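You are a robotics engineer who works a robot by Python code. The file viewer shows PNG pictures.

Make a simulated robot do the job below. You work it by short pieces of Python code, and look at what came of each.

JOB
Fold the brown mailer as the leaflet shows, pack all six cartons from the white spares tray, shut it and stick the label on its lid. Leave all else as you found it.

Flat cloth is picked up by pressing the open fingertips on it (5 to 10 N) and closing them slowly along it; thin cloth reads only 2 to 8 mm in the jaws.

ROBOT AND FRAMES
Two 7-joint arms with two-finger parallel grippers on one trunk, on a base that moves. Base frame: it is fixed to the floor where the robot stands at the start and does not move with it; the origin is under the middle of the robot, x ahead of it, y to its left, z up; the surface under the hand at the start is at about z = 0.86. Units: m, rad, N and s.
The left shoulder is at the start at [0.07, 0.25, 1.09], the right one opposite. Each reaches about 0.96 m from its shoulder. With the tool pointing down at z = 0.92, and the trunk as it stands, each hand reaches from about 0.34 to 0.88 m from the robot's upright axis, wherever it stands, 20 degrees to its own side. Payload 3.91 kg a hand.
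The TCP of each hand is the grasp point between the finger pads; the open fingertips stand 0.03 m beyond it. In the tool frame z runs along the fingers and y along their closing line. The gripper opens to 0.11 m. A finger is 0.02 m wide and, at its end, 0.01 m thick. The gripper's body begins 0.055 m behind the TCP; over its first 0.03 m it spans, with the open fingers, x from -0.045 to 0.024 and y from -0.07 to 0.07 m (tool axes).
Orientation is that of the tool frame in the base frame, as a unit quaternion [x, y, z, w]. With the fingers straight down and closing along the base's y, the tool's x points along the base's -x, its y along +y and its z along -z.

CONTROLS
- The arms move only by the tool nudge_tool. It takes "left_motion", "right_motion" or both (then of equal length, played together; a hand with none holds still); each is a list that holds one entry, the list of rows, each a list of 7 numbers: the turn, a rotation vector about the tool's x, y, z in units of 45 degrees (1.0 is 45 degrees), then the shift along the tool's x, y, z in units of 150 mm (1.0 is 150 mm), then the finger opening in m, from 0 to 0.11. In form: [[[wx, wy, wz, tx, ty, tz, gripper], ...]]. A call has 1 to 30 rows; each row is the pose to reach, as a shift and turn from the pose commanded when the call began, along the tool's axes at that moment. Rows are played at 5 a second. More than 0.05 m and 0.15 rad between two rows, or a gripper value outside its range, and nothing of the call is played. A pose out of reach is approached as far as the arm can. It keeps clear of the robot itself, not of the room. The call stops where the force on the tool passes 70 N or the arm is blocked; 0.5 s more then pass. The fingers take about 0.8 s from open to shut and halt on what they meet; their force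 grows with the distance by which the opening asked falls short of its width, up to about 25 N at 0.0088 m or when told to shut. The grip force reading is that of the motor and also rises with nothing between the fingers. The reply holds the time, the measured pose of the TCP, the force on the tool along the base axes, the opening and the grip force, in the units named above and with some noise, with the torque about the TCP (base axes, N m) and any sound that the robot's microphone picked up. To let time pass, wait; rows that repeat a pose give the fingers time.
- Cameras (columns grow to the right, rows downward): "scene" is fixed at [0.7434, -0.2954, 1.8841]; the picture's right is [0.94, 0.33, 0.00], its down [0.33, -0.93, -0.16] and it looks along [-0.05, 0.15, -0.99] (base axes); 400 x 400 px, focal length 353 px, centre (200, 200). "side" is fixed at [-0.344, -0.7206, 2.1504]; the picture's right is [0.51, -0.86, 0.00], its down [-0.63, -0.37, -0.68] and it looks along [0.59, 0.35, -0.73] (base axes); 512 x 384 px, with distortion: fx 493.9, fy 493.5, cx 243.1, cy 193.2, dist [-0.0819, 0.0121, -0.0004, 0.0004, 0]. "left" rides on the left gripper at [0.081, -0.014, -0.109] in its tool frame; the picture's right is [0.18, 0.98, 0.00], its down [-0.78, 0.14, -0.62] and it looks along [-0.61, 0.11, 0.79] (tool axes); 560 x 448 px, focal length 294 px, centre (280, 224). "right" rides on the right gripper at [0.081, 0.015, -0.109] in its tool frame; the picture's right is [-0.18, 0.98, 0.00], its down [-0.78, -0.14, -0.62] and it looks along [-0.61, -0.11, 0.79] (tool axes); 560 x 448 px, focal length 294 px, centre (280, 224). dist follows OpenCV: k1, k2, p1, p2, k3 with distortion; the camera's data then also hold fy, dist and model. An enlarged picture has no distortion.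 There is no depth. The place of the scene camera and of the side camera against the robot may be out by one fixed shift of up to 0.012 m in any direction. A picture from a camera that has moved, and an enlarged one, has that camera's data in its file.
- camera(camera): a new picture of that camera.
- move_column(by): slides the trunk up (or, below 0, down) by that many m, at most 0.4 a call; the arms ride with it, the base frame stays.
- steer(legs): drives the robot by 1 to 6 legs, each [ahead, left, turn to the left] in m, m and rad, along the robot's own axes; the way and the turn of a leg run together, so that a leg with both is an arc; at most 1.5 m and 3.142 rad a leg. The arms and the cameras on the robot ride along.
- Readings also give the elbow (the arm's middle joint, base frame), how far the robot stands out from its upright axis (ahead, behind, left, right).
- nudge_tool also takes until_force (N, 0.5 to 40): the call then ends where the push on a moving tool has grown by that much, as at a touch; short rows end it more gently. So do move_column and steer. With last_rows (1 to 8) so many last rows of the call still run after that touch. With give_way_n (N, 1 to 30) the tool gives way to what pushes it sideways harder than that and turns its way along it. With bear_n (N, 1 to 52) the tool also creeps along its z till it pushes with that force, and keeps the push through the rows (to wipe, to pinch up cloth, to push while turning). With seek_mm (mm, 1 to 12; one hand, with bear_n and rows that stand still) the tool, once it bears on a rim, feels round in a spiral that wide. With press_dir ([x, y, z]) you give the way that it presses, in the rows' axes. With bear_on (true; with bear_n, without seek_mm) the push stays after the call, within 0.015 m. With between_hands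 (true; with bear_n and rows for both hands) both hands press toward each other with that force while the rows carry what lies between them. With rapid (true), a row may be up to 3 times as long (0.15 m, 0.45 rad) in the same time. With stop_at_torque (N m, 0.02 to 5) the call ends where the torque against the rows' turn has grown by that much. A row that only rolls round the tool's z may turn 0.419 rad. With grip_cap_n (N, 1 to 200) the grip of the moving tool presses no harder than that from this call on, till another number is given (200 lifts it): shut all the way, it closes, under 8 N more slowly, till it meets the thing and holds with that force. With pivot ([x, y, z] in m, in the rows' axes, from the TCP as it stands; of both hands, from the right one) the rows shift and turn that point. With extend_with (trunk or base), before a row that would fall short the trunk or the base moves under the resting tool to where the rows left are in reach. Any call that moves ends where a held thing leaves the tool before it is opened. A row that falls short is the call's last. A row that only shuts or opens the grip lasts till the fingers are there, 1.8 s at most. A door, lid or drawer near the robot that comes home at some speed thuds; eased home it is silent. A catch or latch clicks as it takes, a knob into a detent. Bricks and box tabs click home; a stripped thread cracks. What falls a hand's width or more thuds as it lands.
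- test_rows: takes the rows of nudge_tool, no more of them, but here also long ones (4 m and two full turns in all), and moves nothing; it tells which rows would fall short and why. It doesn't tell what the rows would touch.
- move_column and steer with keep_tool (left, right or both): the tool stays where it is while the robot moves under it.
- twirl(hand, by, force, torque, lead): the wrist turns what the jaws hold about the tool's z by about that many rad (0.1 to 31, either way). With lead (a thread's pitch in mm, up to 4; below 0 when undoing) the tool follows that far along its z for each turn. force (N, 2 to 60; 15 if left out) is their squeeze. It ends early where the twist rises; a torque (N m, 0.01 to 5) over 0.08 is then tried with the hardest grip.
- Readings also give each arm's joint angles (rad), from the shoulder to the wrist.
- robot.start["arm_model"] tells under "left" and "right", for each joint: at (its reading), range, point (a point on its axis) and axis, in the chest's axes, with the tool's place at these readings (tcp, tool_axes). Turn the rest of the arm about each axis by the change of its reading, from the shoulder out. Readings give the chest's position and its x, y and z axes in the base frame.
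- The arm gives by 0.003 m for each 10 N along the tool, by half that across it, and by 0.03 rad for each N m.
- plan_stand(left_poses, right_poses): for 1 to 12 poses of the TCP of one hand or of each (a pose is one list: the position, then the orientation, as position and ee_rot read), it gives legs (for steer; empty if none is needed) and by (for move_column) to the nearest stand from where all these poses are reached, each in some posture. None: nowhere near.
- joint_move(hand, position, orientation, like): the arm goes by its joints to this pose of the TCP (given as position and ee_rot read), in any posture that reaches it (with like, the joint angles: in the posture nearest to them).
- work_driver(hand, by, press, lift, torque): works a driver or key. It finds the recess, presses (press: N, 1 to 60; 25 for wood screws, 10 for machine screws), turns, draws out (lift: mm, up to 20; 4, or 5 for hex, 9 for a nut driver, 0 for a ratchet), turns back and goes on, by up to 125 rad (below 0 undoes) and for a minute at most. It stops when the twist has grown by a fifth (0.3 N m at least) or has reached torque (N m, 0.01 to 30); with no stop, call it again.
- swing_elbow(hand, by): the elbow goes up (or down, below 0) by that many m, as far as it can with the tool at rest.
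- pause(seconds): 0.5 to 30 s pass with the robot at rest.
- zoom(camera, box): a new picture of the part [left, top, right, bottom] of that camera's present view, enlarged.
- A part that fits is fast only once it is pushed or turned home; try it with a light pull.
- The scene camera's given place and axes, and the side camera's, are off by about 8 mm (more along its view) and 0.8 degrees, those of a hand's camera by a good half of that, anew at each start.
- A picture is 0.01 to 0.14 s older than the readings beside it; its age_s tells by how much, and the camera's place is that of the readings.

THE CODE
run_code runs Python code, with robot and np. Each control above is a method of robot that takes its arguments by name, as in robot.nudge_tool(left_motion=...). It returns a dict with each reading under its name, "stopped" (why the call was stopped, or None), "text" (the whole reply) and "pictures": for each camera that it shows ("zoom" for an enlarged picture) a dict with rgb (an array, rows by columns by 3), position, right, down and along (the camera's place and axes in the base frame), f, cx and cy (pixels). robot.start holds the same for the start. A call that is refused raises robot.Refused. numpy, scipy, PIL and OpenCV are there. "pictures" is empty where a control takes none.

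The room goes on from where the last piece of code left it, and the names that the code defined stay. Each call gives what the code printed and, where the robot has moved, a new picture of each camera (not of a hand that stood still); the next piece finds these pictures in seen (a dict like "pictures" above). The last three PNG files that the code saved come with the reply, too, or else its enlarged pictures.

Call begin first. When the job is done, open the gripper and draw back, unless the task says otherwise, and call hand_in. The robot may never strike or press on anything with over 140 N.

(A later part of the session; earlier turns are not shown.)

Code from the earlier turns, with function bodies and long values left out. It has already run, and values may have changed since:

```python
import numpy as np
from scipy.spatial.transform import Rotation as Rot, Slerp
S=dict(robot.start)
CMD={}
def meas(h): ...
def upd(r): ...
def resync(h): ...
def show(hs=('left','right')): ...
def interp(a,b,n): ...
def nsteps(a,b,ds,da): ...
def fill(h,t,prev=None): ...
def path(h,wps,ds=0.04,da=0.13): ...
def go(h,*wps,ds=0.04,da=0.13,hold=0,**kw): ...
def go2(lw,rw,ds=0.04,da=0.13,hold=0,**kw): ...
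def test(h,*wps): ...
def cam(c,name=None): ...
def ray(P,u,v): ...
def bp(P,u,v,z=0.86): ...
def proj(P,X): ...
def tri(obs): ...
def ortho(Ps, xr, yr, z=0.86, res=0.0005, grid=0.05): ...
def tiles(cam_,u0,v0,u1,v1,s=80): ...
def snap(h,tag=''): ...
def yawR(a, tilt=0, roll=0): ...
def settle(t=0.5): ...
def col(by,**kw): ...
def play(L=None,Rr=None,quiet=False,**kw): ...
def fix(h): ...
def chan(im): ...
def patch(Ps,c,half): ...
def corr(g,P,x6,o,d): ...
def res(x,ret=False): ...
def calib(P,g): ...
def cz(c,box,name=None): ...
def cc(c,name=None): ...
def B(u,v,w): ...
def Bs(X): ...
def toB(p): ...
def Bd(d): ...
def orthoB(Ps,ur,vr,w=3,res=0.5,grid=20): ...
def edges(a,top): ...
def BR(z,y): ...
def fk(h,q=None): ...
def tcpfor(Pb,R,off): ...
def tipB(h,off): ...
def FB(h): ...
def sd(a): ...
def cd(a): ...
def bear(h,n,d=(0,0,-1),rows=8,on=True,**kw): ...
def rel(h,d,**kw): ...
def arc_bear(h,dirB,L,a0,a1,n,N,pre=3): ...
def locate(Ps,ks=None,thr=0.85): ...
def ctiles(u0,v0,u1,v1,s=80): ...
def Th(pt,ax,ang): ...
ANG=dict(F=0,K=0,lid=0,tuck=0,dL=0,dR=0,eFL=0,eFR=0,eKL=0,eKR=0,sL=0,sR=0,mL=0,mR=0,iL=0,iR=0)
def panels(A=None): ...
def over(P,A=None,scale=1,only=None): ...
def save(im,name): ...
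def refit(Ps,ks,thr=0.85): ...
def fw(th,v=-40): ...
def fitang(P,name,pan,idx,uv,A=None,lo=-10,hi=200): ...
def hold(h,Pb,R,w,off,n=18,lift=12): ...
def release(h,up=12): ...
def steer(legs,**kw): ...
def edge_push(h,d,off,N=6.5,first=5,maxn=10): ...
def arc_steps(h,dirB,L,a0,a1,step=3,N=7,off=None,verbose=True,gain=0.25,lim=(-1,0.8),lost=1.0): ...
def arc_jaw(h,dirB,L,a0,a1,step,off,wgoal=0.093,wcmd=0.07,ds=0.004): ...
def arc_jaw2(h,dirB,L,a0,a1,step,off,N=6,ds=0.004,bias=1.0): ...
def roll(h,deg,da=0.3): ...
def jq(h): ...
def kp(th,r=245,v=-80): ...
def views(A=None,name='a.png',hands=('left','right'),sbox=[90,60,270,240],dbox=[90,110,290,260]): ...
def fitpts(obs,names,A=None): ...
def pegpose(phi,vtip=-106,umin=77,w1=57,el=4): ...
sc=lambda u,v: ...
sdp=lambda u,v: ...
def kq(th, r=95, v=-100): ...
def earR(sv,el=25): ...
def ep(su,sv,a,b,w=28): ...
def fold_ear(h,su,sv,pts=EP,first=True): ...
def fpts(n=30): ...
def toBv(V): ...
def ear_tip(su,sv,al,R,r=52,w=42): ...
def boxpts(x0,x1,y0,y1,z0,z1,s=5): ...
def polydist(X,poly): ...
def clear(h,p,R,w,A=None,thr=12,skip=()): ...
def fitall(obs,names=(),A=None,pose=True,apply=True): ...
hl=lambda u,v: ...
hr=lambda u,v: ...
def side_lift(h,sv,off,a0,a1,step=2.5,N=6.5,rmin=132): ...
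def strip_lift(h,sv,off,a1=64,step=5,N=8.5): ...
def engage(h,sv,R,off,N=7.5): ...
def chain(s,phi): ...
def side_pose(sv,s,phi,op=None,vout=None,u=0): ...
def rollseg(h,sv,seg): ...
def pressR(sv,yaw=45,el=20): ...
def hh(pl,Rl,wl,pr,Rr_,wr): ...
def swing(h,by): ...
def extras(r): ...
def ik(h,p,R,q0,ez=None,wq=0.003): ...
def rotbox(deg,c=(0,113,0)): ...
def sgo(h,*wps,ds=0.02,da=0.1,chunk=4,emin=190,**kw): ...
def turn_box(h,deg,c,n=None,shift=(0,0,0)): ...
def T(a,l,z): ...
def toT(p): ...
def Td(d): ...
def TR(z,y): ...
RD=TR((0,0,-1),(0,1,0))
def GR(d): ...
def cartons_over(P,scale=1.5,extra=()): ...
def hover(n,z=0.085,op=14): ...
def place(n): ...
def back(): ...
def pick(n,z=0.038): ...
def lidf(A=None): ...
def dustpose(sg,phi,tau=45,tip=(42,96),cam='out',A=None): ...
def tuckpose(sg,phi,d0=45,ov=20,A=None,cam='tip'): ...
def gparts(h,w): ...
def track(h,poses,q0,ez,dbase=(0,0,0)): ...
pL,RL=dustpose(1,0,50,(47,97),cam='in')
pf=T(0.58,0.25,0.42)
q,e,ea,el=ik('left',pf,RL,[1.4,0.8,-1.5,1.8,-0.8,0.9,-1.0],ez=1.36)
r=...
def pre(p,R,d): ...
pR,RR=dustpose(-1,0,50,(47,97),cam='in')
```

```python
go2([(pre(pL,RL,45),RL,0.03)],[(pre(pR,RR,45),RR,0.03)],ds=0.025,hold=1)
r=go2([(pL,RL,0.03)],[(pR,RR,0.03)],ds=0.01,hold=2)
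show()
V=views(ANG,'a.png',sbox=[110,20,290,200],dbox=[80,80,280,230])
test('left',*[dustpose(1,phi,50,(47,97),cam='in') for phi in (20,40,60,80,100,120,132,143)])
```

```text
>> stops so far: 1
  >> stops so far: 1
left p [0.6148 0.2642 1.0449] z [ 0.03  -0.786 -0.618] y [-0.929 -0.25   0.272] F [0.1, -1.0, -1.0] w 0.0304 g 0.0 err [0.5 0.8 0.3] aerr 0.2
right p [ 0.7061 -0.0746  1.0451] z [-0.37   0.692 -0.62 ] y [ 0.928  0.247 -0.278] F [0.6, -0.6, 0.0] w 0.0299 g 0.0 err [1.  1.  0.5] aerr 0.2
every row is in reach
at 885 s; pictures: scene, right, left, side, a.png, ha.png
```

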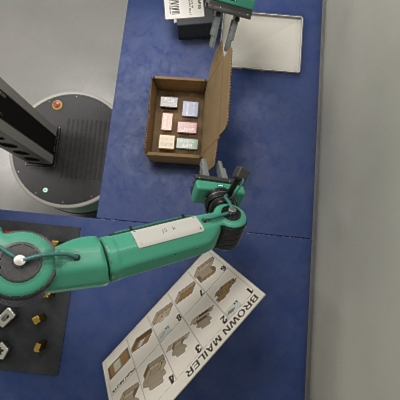

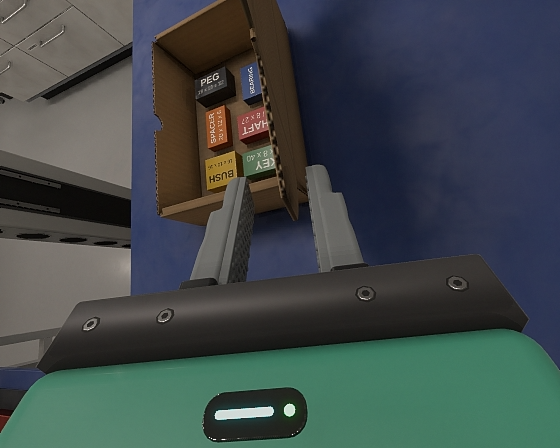

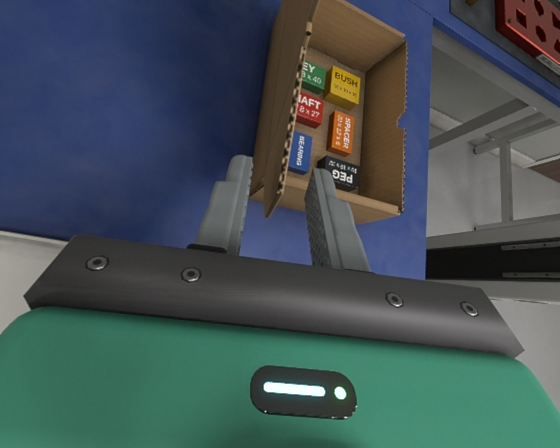

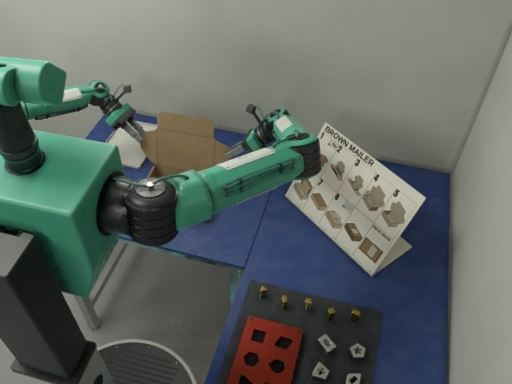

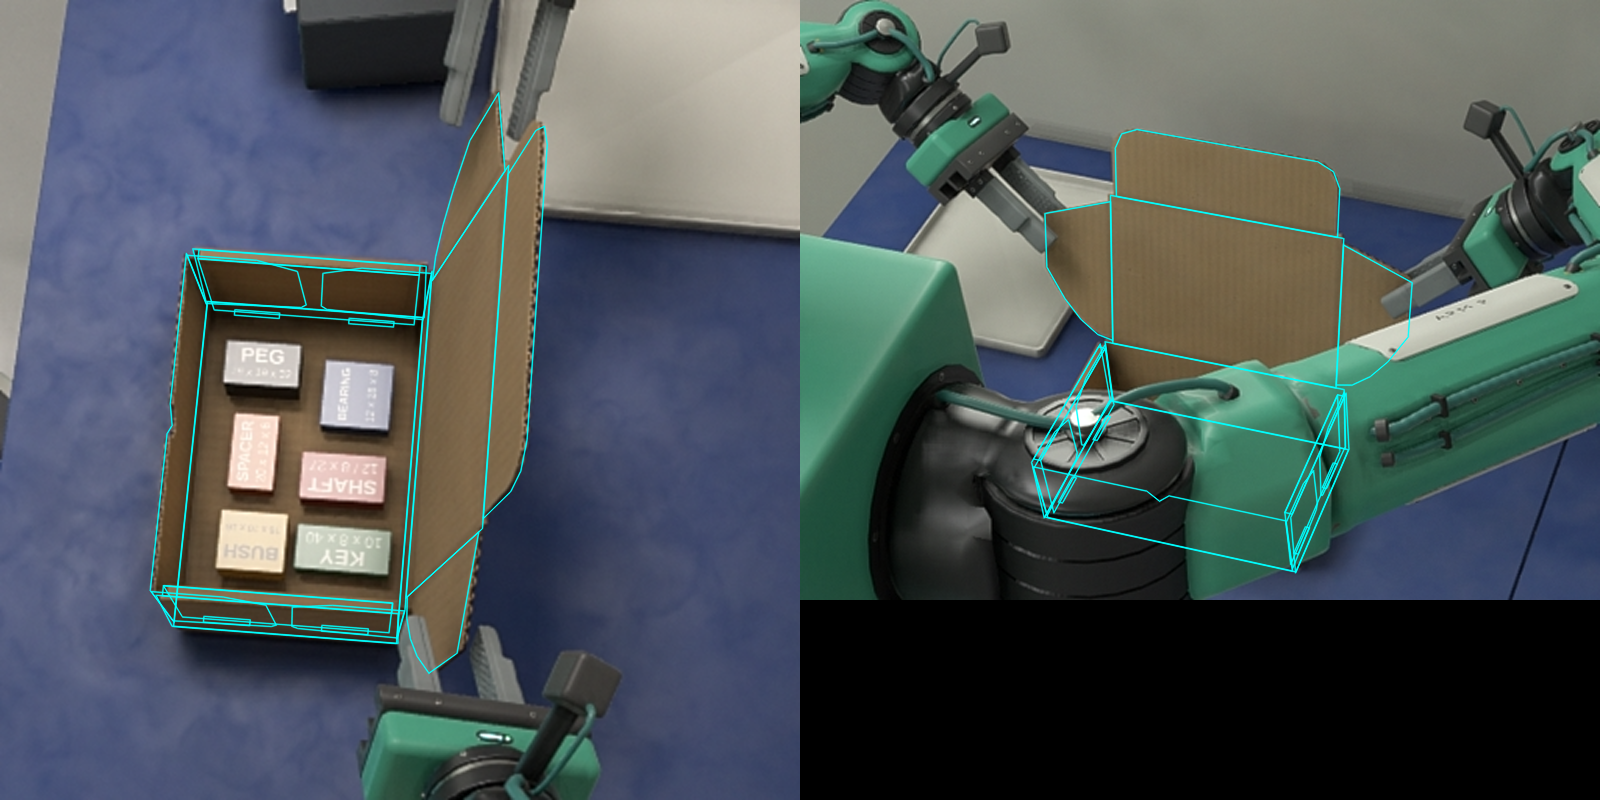

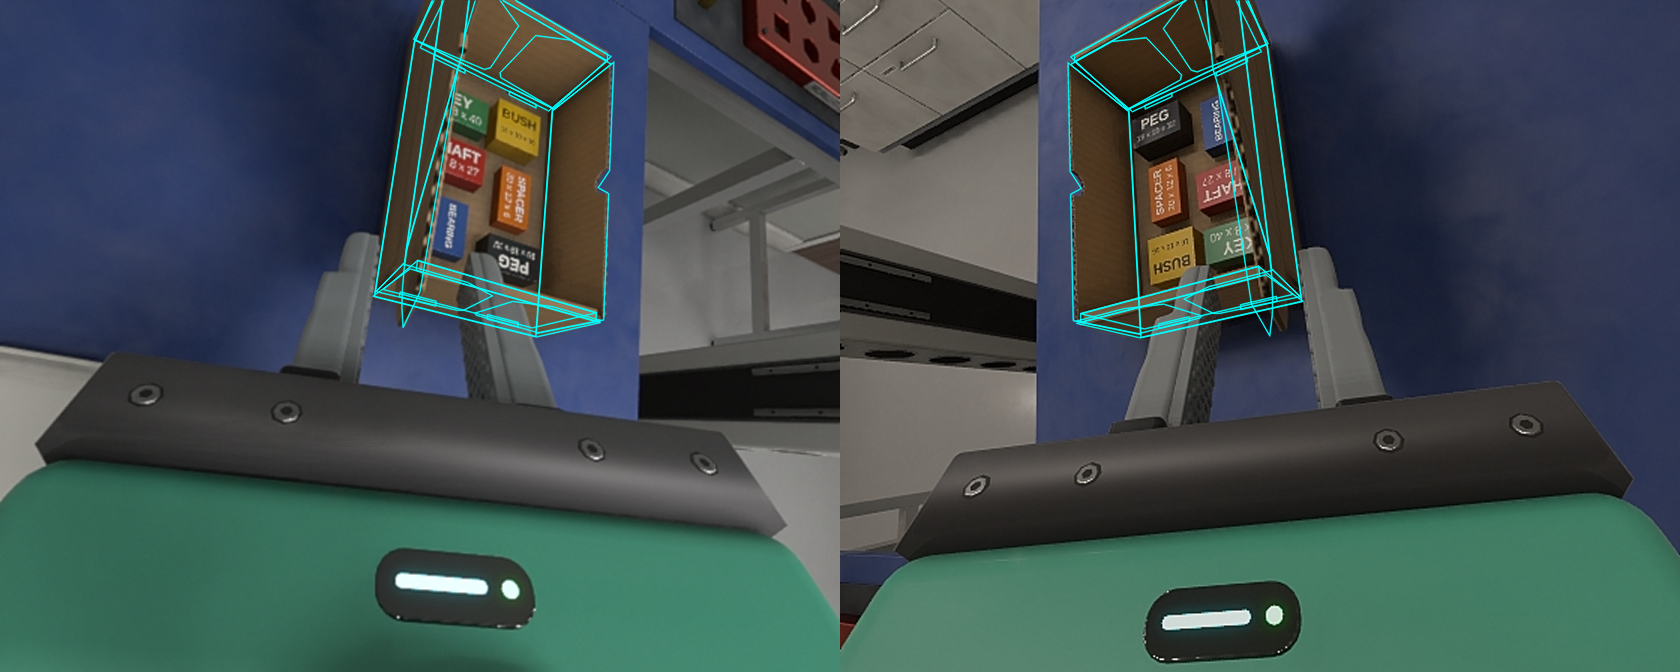

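```python
TP=(43,93.5)
def DP(sg,phi): return dustpose(sg,phi,50,TP,cam='in')
go2([(*DP(1,0),0.03)],[(*DP(-1,0),0.03)],ds=0.01)
go2([(None,None,0.0)],[(None,None,0.0)],hold=4,grip_cap_n=18)
show()
def TQ(h):
    k=[k for k in S if k.startswith(h) and 'torque' in k][0]; return np.array(S[k])
def fold(h,sg,phis):
    P=[(*DP(sg,f),0.0) for f in phis]
    r=play(L=P,quiet=True) if h=='left' else play(Rr=P,quiet=True)
    ex=[l for l in extras(r) if not l.startswith('stops so far')]
    p,R=meas(h); o,s,v,n=lidf(); C=B(*(o+sg*105.5*v)); M=TQ(h)+np.cross(p-C,S[h+'_wrist_force'])
    print(phis[-1],ex,'FL',FB('left').round(1),'FR',FB('right').round(1),'M',round(M@Bd(s),3),'w',S[h+'_width'],'elb',round(S[h+'_elbow'][2]-0.86,2))
    return not ex and max(np.linalg.norm(FB('left')),np.linalg.norm(FB('right')))<18
for a in (0,24,48):
    if not fold('left',1,list(range(a+6,a+25,6))): break
V=views({**ANG,'dL':72},'a.png',sbox=[110,20,290,200],dbox=[80,80,280,230])
```

```text
>> stops so far: 1
  >> stops so far: 1
left p [0.615  0.261  1.0419] z [ 0.034 -0.784 -0.62 ] y [-0.926 -0.259  0.276] F [-0.3, 1.2, 0.1] w 0.0026 g 15.5 err [0.6 1.7 0.7] aerr 0.6
right p [ 0.7032 -0.0731  1.0407] z [-0.368  0.695 -0.617] y [ 0.929  0.246 -0.277] F [0.2, -0.5, -0.9] w 0.0024 g 15.4 err [ 0.  -1.2 -0.5] aerr 0.2
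24 [] FL [-1.5  1.7  0.2] FR [ 0.7 -1.6 -0.2] M -0.07 w 0.0026 elb 0.42
48 [] FL [-1.3  1.3 -1.4] FR [ 0.7 -0.5  0.3] M -0.102 w 0.0026 elb 0.47
72 [] FL [ 0.3 -0.5  0.2] FR [ 0.4  0.1 -0.9] M -0.079 w 0.0026 elb 0.44
at 891 s; pictures: scene, right, left, side, a.png, ha.png
```

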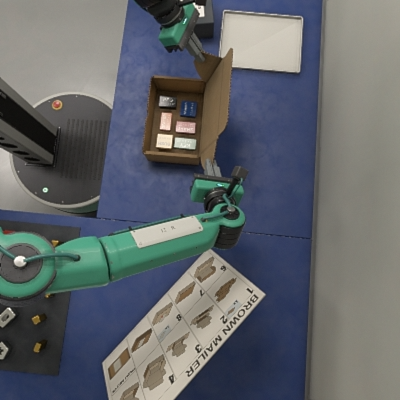

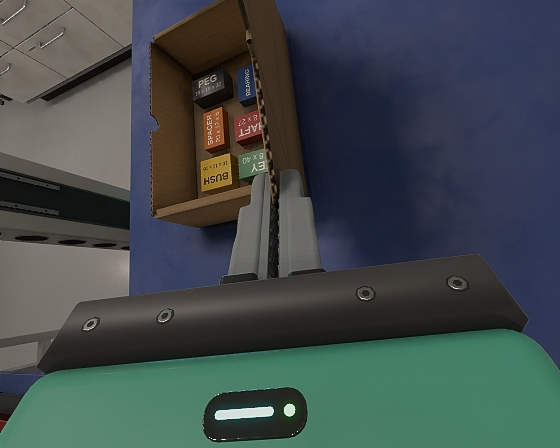

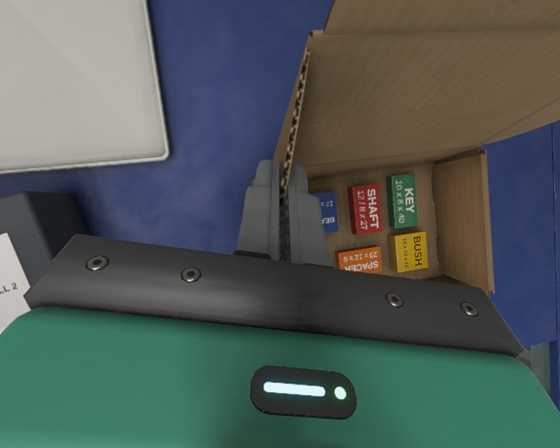

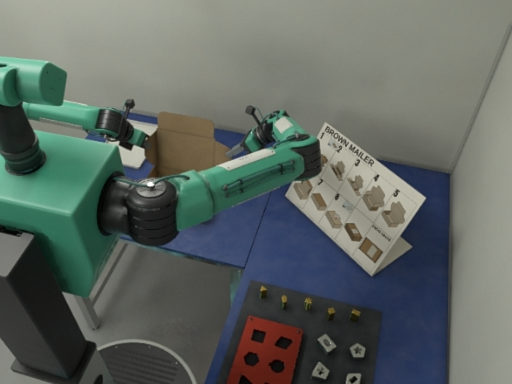

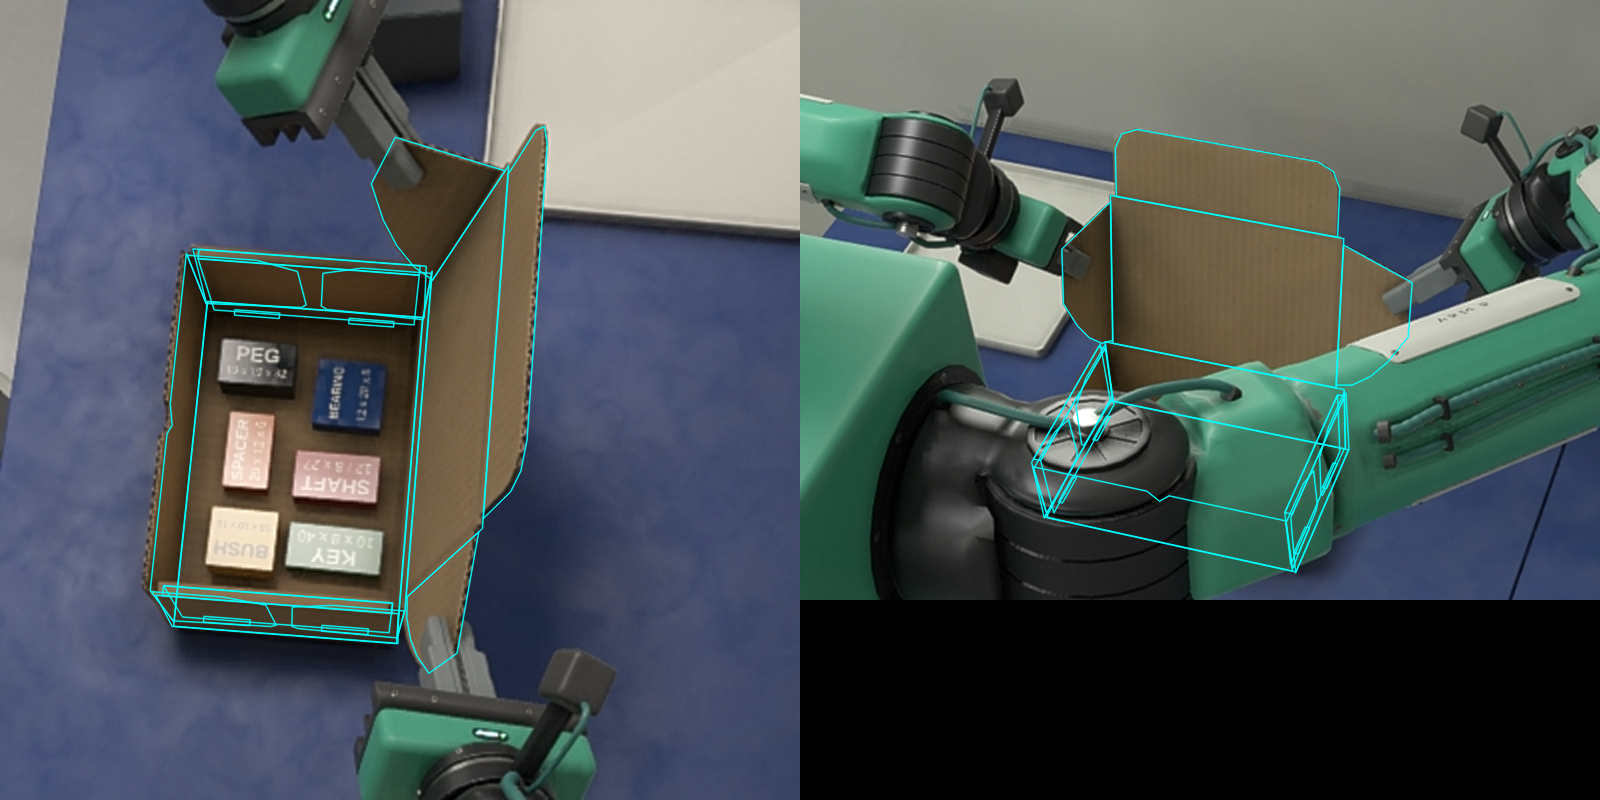

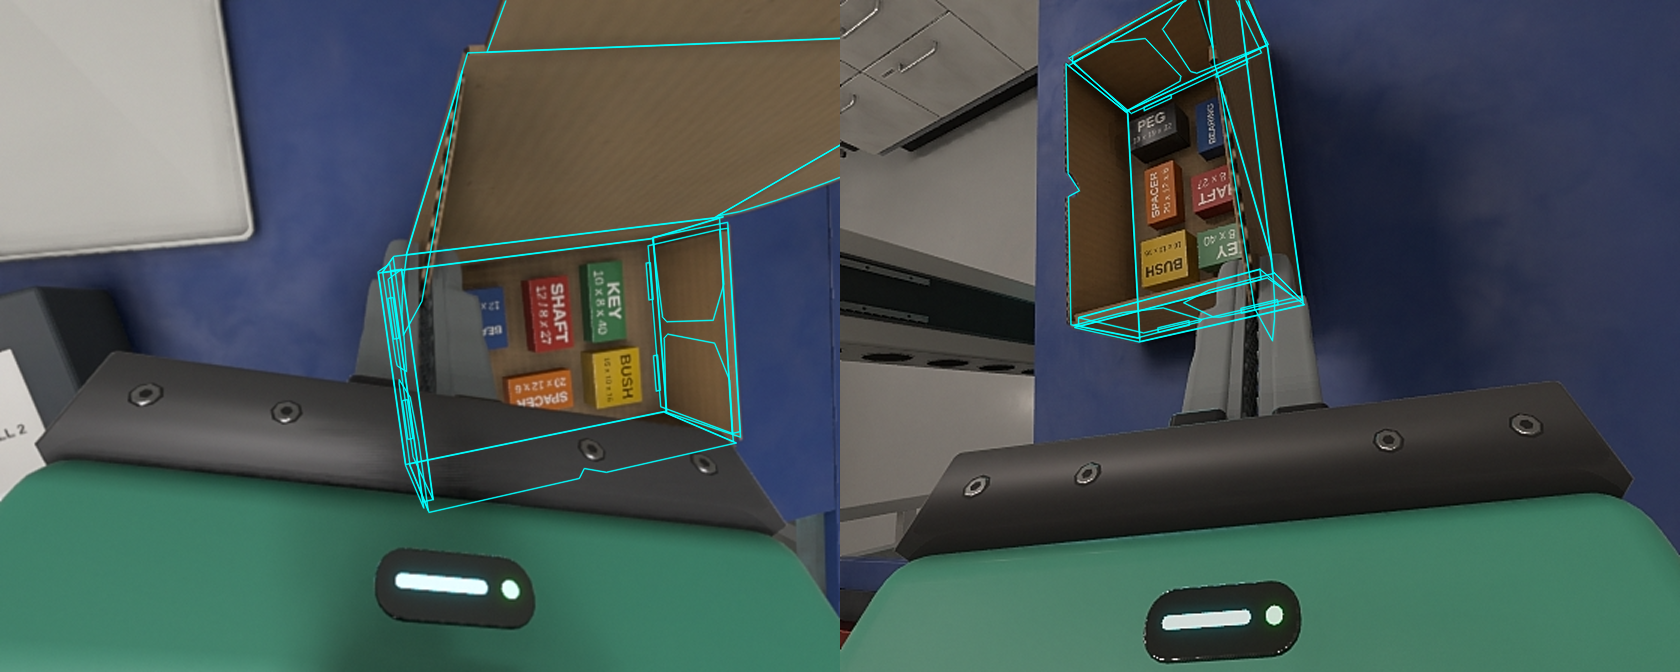

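```python
for ph in ([78,84,90,96,102],[108,114,120,126],[130,134],[137,140,140]):
    if not fold('left',1,ph): break
jq('left'); show()
V=views({**ANG,'dL':140},'a.png',sbox=[110,20,290,200],dbox=[80,80,280,230])
```

```text
102 [] FL [-1.2  0.7 -0.4] FR [ 1.2 -0.6  0.3] M -0.112 w 0.0026 elb 0.43
126 [] FL [0.3 0.4 2.4] FR [ 0.2 -2.4  0. ] M -0.069 w 0.0026 elb 0.43
134 [] FL [-1.2  0.2  4. ] FR [ 1.3 -1.6  0. ] M -0.13 w 0.0026 elb 0.44
140 [] FL [-0.1  0.3  2.8] FR [ 1.3 -1.6  0.2] M -0.193 w 0.0025 elb 0.45
left q [1.384, -0.08, -1.831, 1.208, -2.129, 1.829, 2.112] elbow,wrist [[-95.0, 279.0, 449.0], [12.0, -58.0, 339.0]]
left p [0.6063 0.136  1.0526] z [ 0.134  0.643 -0.754] y [ 0.88  -0.427 -0.208] F [-0.2, 0.3, 2.8] w 0.0025 g 15.6 err [ 1.1 -0.2 -0.3] aerr 0.3
right p [ 0.7043 -0.0731  1.0412] z [-0.366  0.696 -0.618] y [ 0.93   0.245 -0.274] F [1.7, -1.2, 0.2] w 0.0024 g 15.0 err [ 1.1 -1.2 -0. ] aerr 0.2
at 896 s; pictures: scene, left, side, a.png, ha.png
```

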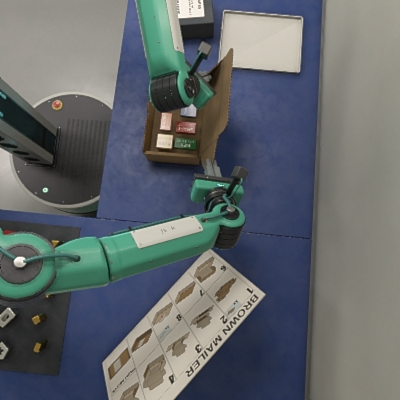

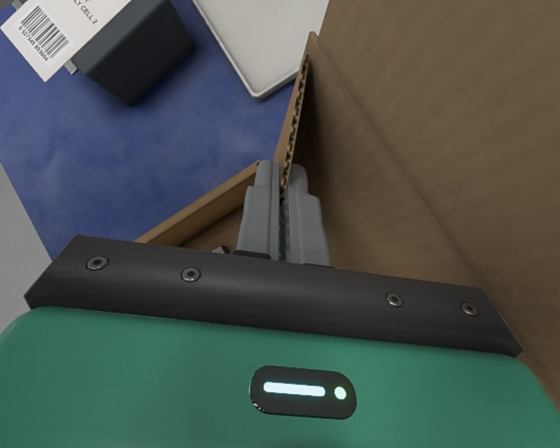

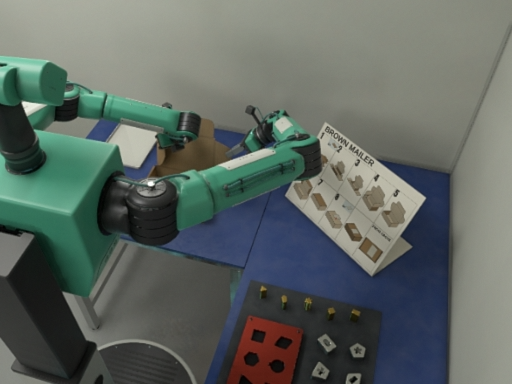

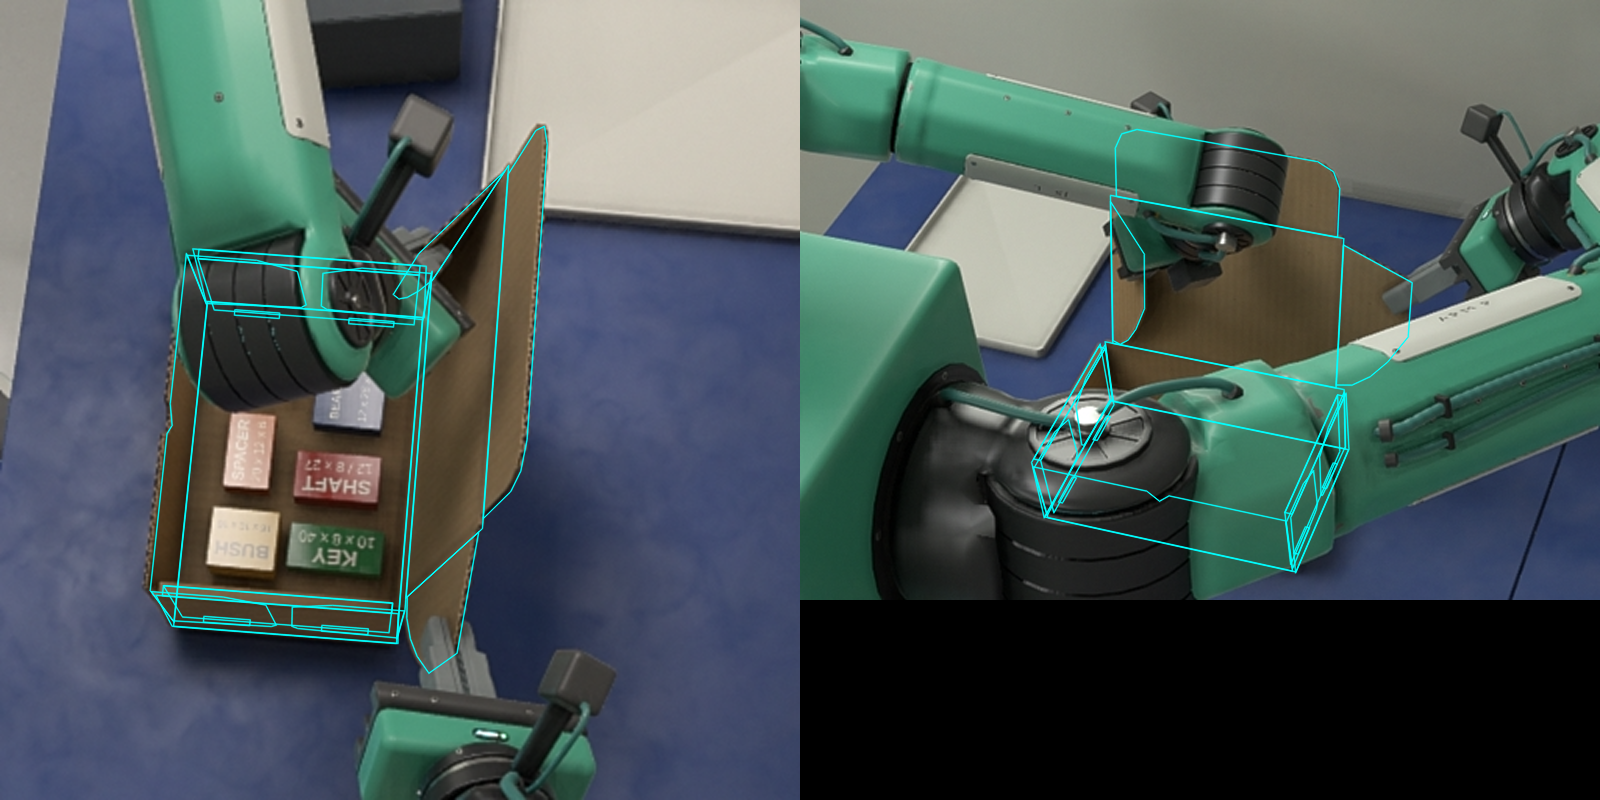

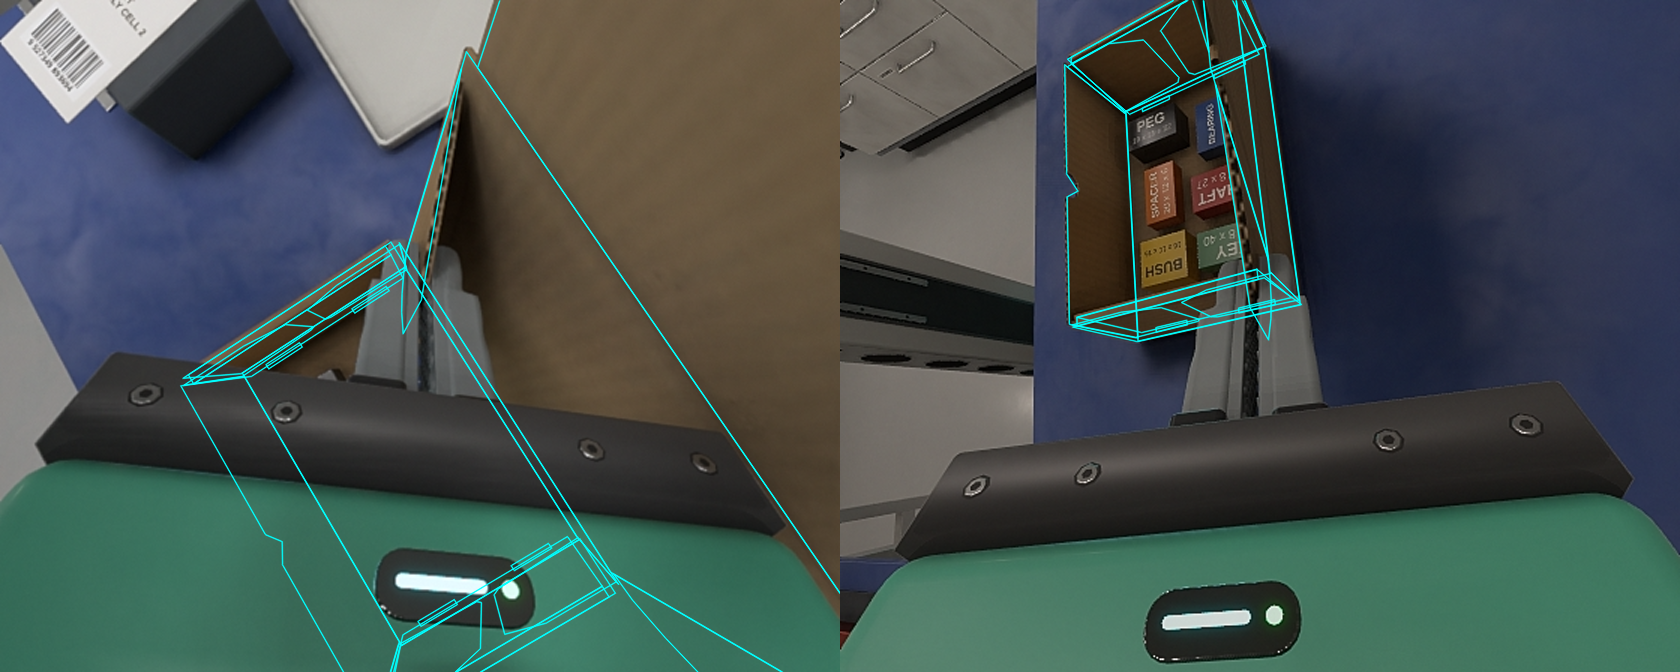

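```python
fold('left',1,[134,128,122,116,110,104])
go('left',(None,None,0.036),hold=1,quiet=True)
p,R=DP(1,100)
go('left',(p,R,0.036),(pre(p,R,60),R,0.036),ds=0.02,hold=1,quiet=True)
V=views({**ANG,'dL':100},'a.png',sbox=[110,20,290,200],dbox=[80,80,280,230])
print(S['time'] if 'time' in S else '')
```

```text
104 [] FL [-0.5 -0.1  0.3] FR [ 0.2 -0.5 -0.1] M -0.061 w 0.0028 elb 0.48
899.9
at 900 s; pictures: scene, left, side, a.png, ha.png
```

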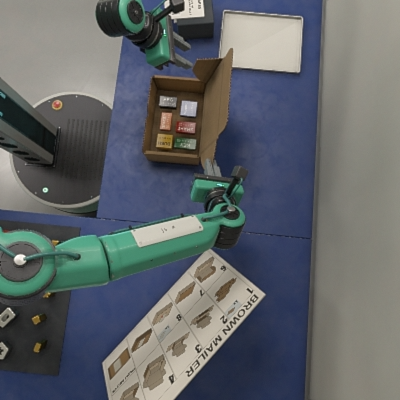

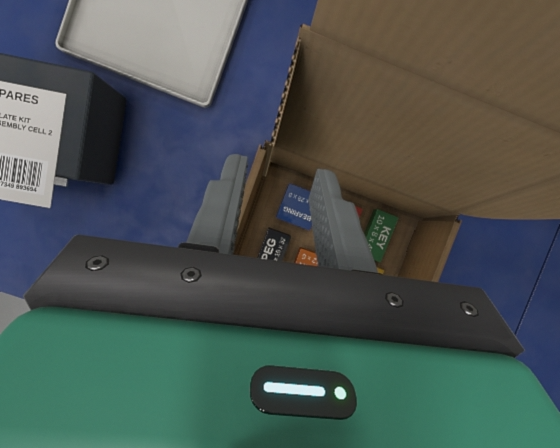

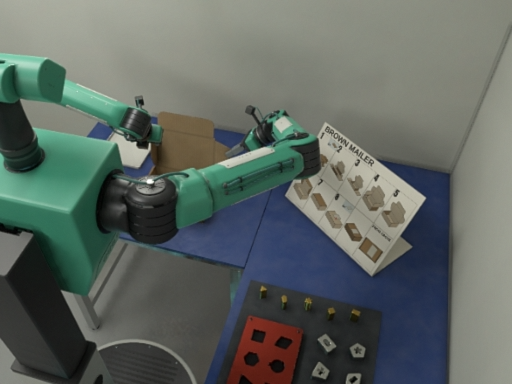

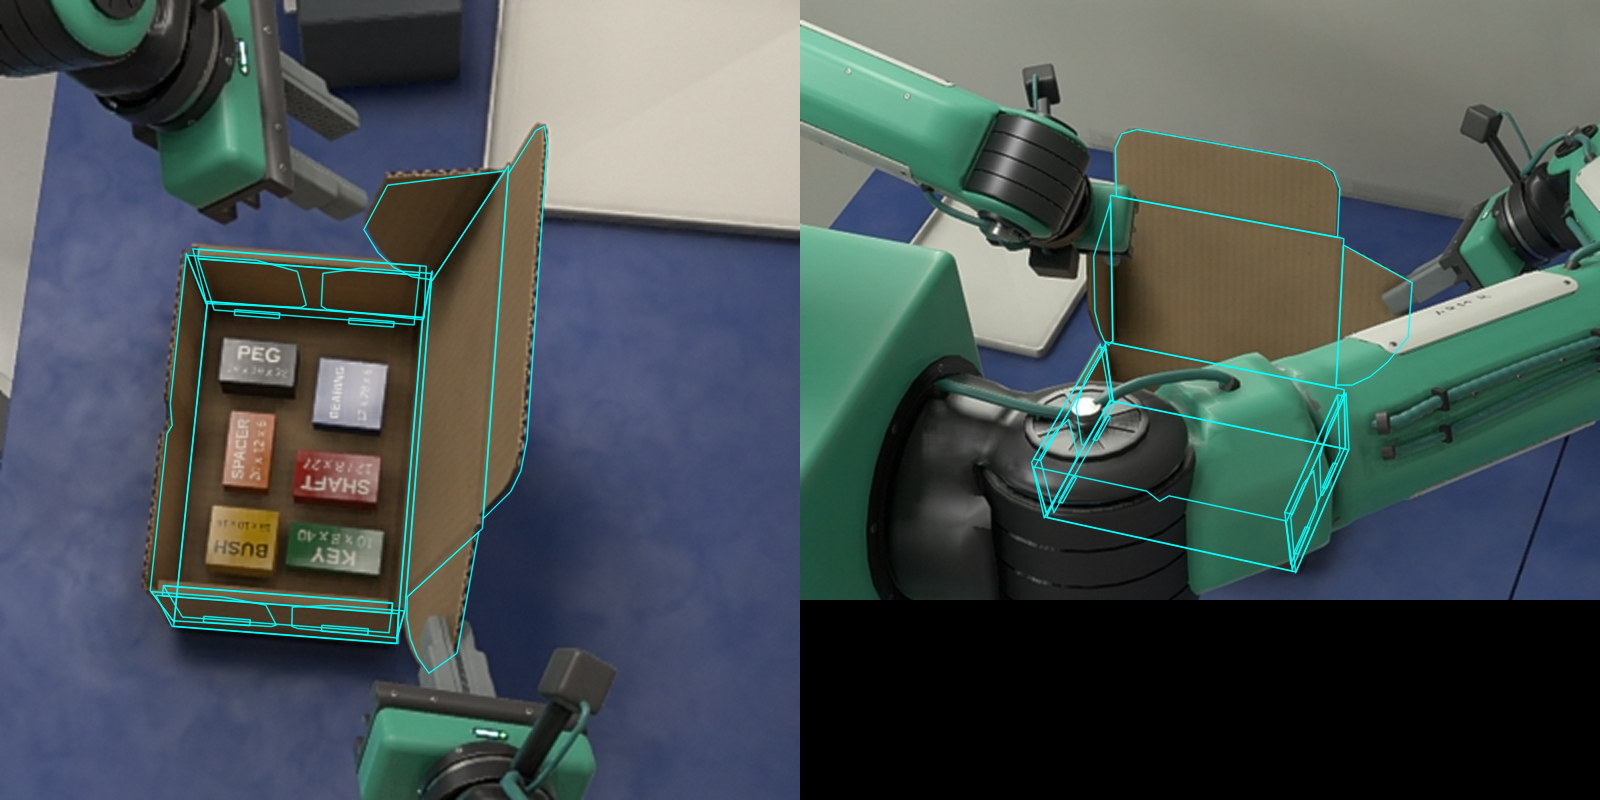

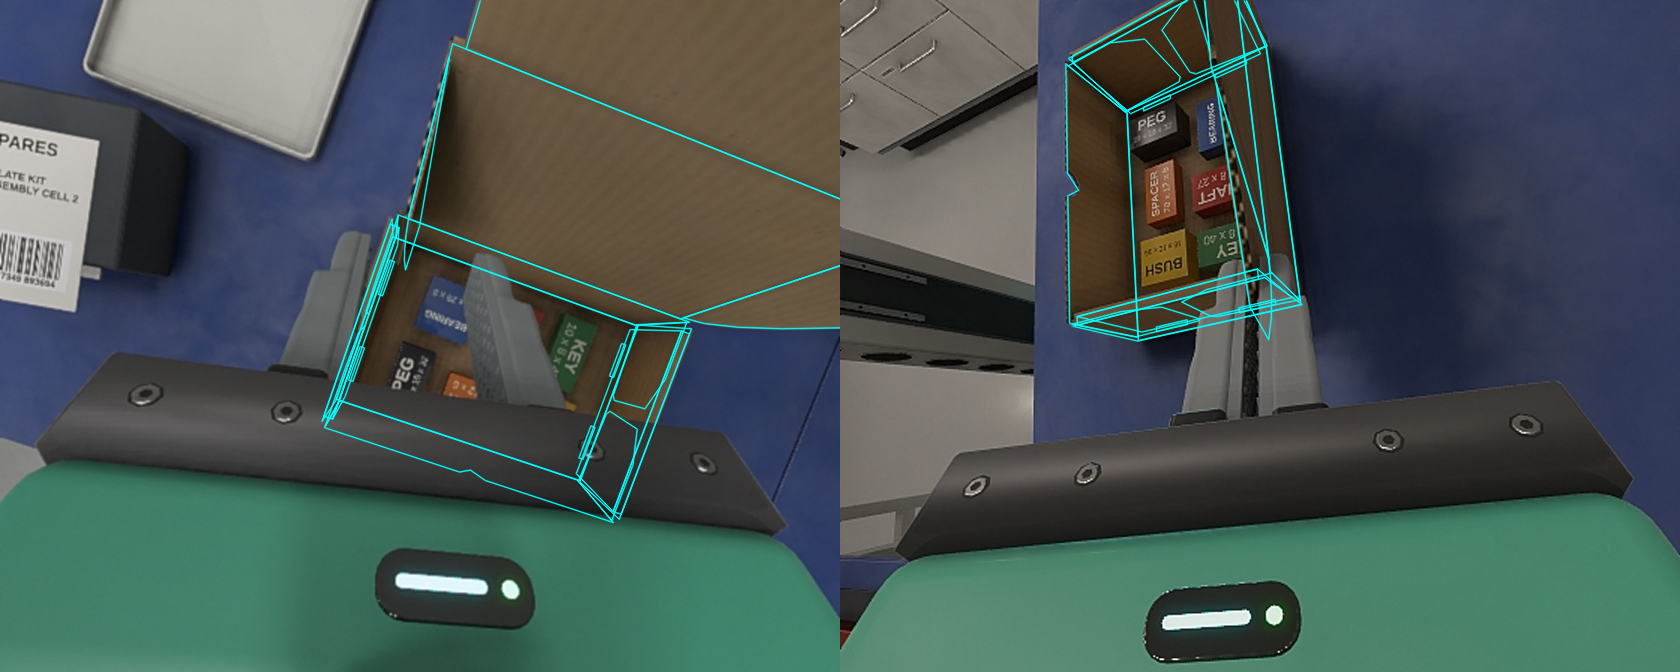

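```python
ANG['dL']=94
def tuckhold(sg,tau,tip=(78,38),cam='out',A=None):
    o,s,v,n=lidf(A); r=sg*v
    z=-(r*sd(tau)+s*cd(tau)); x=(r*cd(tau)-s*sd(tau))*(1 if cam=='out' else -1)
    R=BR(z,np.cross(z,x)); return tcpfor(o+(145+tip[1])*s+r*tip[0],R,(0,0,30)),R
pT,RT=tuckhold(1,62)
print(clear('left',pT,RT,0.03,ANG,thr=20))
for f in (100,120,140): print(f,hh(pT,RT,0.003,*DP(-1,f),0.003), clear('right',*DP(-1,f),0.003,{'dR':f},thr=15))
p0,R0,_=CMD['left']
Rm=Rot.from_rotvec((RT*R0.inv()).as_rotvec()*0.5)*R0
W=[(B(20,170,275),Rm,0.03),(pre(pT,RT,60),RT,0.03),(pT,RT,0.03)]
print(np.degrees((RT*R0.inv()).magnitude()))
for i,(p,R,w) in enumerate(path('left',W,0.03,0.13)):
    print(i,toB(p).round(0),clear('left',p,R,w,ANG,thr=20))
test('left',*W)
track('left',[(i,(p,R)) for i,(p,R,w) in enumerate(W)],S['left_joint angles'],1.30)
# planned rim press by the left hand
RRIM=BR((0.56,-0.2,-0.8),(0,1,0))
track('left',[('rim',(tcpfor((-58,120.5,75),RRIM,(10,0,30)),RRIM))],[1.3,0.6,-1.5,1.9,-2,1.2,-0.5],1.28)
for cm in ('root',):
    track('right',[((lid,ph),tuckpose(-1,ph,42,19,{'lid':lid},cm)) for lid,ph in ((-12,0),(-12,50),(-12,99),(25,99),(50,99),(72,100))],[1.4,0.8,-1.6,1.1,-0.2,1.3,1.0],1.25)
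```

```text
['fing-tuck 12']
100 [] ['fing-dR -0']
120 [] ['fing-dR -0']
140 [] ['fing-lid 13', 'fing-dR -0', 'body-lid 14', 'body-tuck 4']
129.27210781045056
0 [ 16.  95. 252.] []
1 [ 16. 105. 255.] []
2 [ 17. 114. 258.] []
3 [ 17. 123. 261.] []
4 [ 18. 133. 264.] []
5 [ 18. 142. 266.] []
6 [ 19. 151. 269.] []
7 [ 19. 161. 272.] []
8 [ 20. 170. 275.] []
9 [ 34. 169. 277.] []
10 [ 47. 167. 278.] []
11 [ 61. 166. 280.] []
12 [ 74. 164. 282.] []
13 [ 88. 163. 283.] []
14 [101. 162. 285.] []
15 [115. 160. 287.] []
16 [128. 159. 288.] []
17 [142. 157. 290.] []
18 [138. 131. 276.] ['fing-tuck 14']
19 [134. 104. 263.] ['fing-tuck 12']
every row is in reach
   0 [ 1.28  0.62 -1.38  1.74 -1.6   1.36  1.96] err 0.0 0.0 elbow [0.39 0.47 0.44]
   1 [ 1.3   0.54 -1.51  1.14 -0.62  1.08  1.94] err 0.0 0.0 elbow [0.41 0.44 0.44]
   2 [ 1.32  0.45 -1.62  1.14 -0.54  0.97  1.9 ] err 0.0 0.0 elbow [0.42 0.41 0.44]
   rim [ 1.28  0.47 -2.08  2.01 -2.83  1.12 -1.17] err 0.0 0.0 elbow [0.41 0.42 0.42]
   (-12, 0) [ 1.1   0.7  -1.49  1.06 -0.06  1.21  1.45] err 0.0 0.0 elbow [ 0.36 -0.49  0.39]
   (-12, 50) [ 1.07  0.78 -1.5   1.21 -0.06  1.14  0.55] err 0.0 0.0 elbow [ 0.33 -0.52  0.39]
   (-12, 99) [ 1.07  0.79 -1.6   1.22  0.02  1.13 -0.41] err 0.0 0.0 elbow [ 0.33 -0.52  0.39]
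   (25, 99) [ 0.99  0.92 -1.65  1.47  0.06  1.02 -1.2 ] err 0.0 0.0 elbow [ 0.29 -0.56  0.39]
   (50, 99) [ 1.02  0.91 -1.86  1.47  0.21  1.03 -1.85] err 0.0 0.0 elbow [ 0.29 -0.55  0.39]
   (72, 100) [ 1.11  0.79 -2.17  1.36  0.46  1.13 -2.48] err 0.0 0.0 elbow [ 0.33 -0.52  0.39]
at 900 s; pictures: scene, side
```

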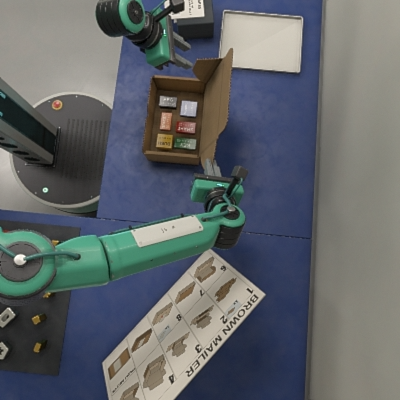

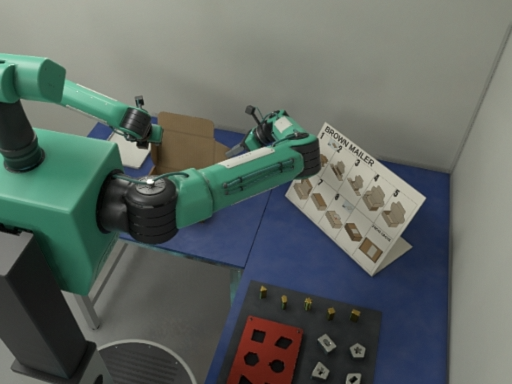

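```python
go('left',W[0],W[1],ds=0.045,da=0.145,quiet=True)
go('left',W[2],ds=0.02,quiet=True)
Pq=cc('left'); save(over(Pq,ANG,1.5),'q.png')
go('left',(None,None,0.0),hold=1,grip_cap_n=22,quiet=True)
show()
ok=0.0015<S['left_width']<0.0045
if ok:
    for ph in (list(range(7,50,7)),list(range(56,106,7)),[111,117,123,128],[133,137,141,141]):
        if not fold('right',-1,ph): break
    jq('right'); show()
V=views({**ANG,'dR':140},'a.png',sbox=[110,20,290,200],dbox=[80,80,280,230]); print(S['time'])
```

```text
left p [0.6548 0.2036 1.1211] z [ 0.107 -0.886 -0.451] y [ 0.929  0.251 -0.272] F [-0.8, 0.0, 0.7] w 0.0022 g 20.9 err [ 0.6  3.  -1.2] aerr 0.3
right p [ 0.7042 -0.0737  1.0413] z [-0.368  0.696 -0.617] y [ 0.929  0.248 -0.274] F [1.7, -0.6, 0.2] w 0.0024 g 15.2 err [ 1.  -1.8  0.1] aerr 0.2
49 [] FL [ 0.2  0.3 -1. ] FR [-0.   0.3 -1.5] M 0.023 w 0.0026 elb 0.62
105 [] FL [ 0.3 -0.6  0.2] FR [0.8 2.5 1.4] M 0.075 w 0.0026 elb 0.49
128 [] FL [-0.1 -2.4 -0.6] FR [-0.2  4.   0.4] M 0.12 w 0.0031 elb 0.47
141 [] FL [-0.4 -4.3  0. ] FR [-0.   4.9  1.8] M 0.186 w 0.0031 elb 0.45
right q [1.388, 0.321, -1.824, 1.566, -2.222, 1.81, 2.11] elbow,wrist [[-101.0, -274.0, 456.0], [11.0, 60.0, 340.0]]
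left p [0.655  0.205  1.1207] z [ 0.111 -0.888 -0.447] y [ 0.928  0.253 -0.273] F [0.7, -4.3, 0.0] w 0.0021 g 19.9 err [ 0.8  4.4 -1.6] aerr 0.5
right p [0.6329 0.0341 1.0544] z [ 0.435 -0.494 -0.753] y [-0.555 -0.806  0.208] F [-1.3, 4.7, 1.8] w 0.0031 g 16.0 err [-1.4  3.1  1.7] aerr 0.5
914.2
at 914 s; pictures: scene, right, left, side, q.png, a.png, ha.png
```

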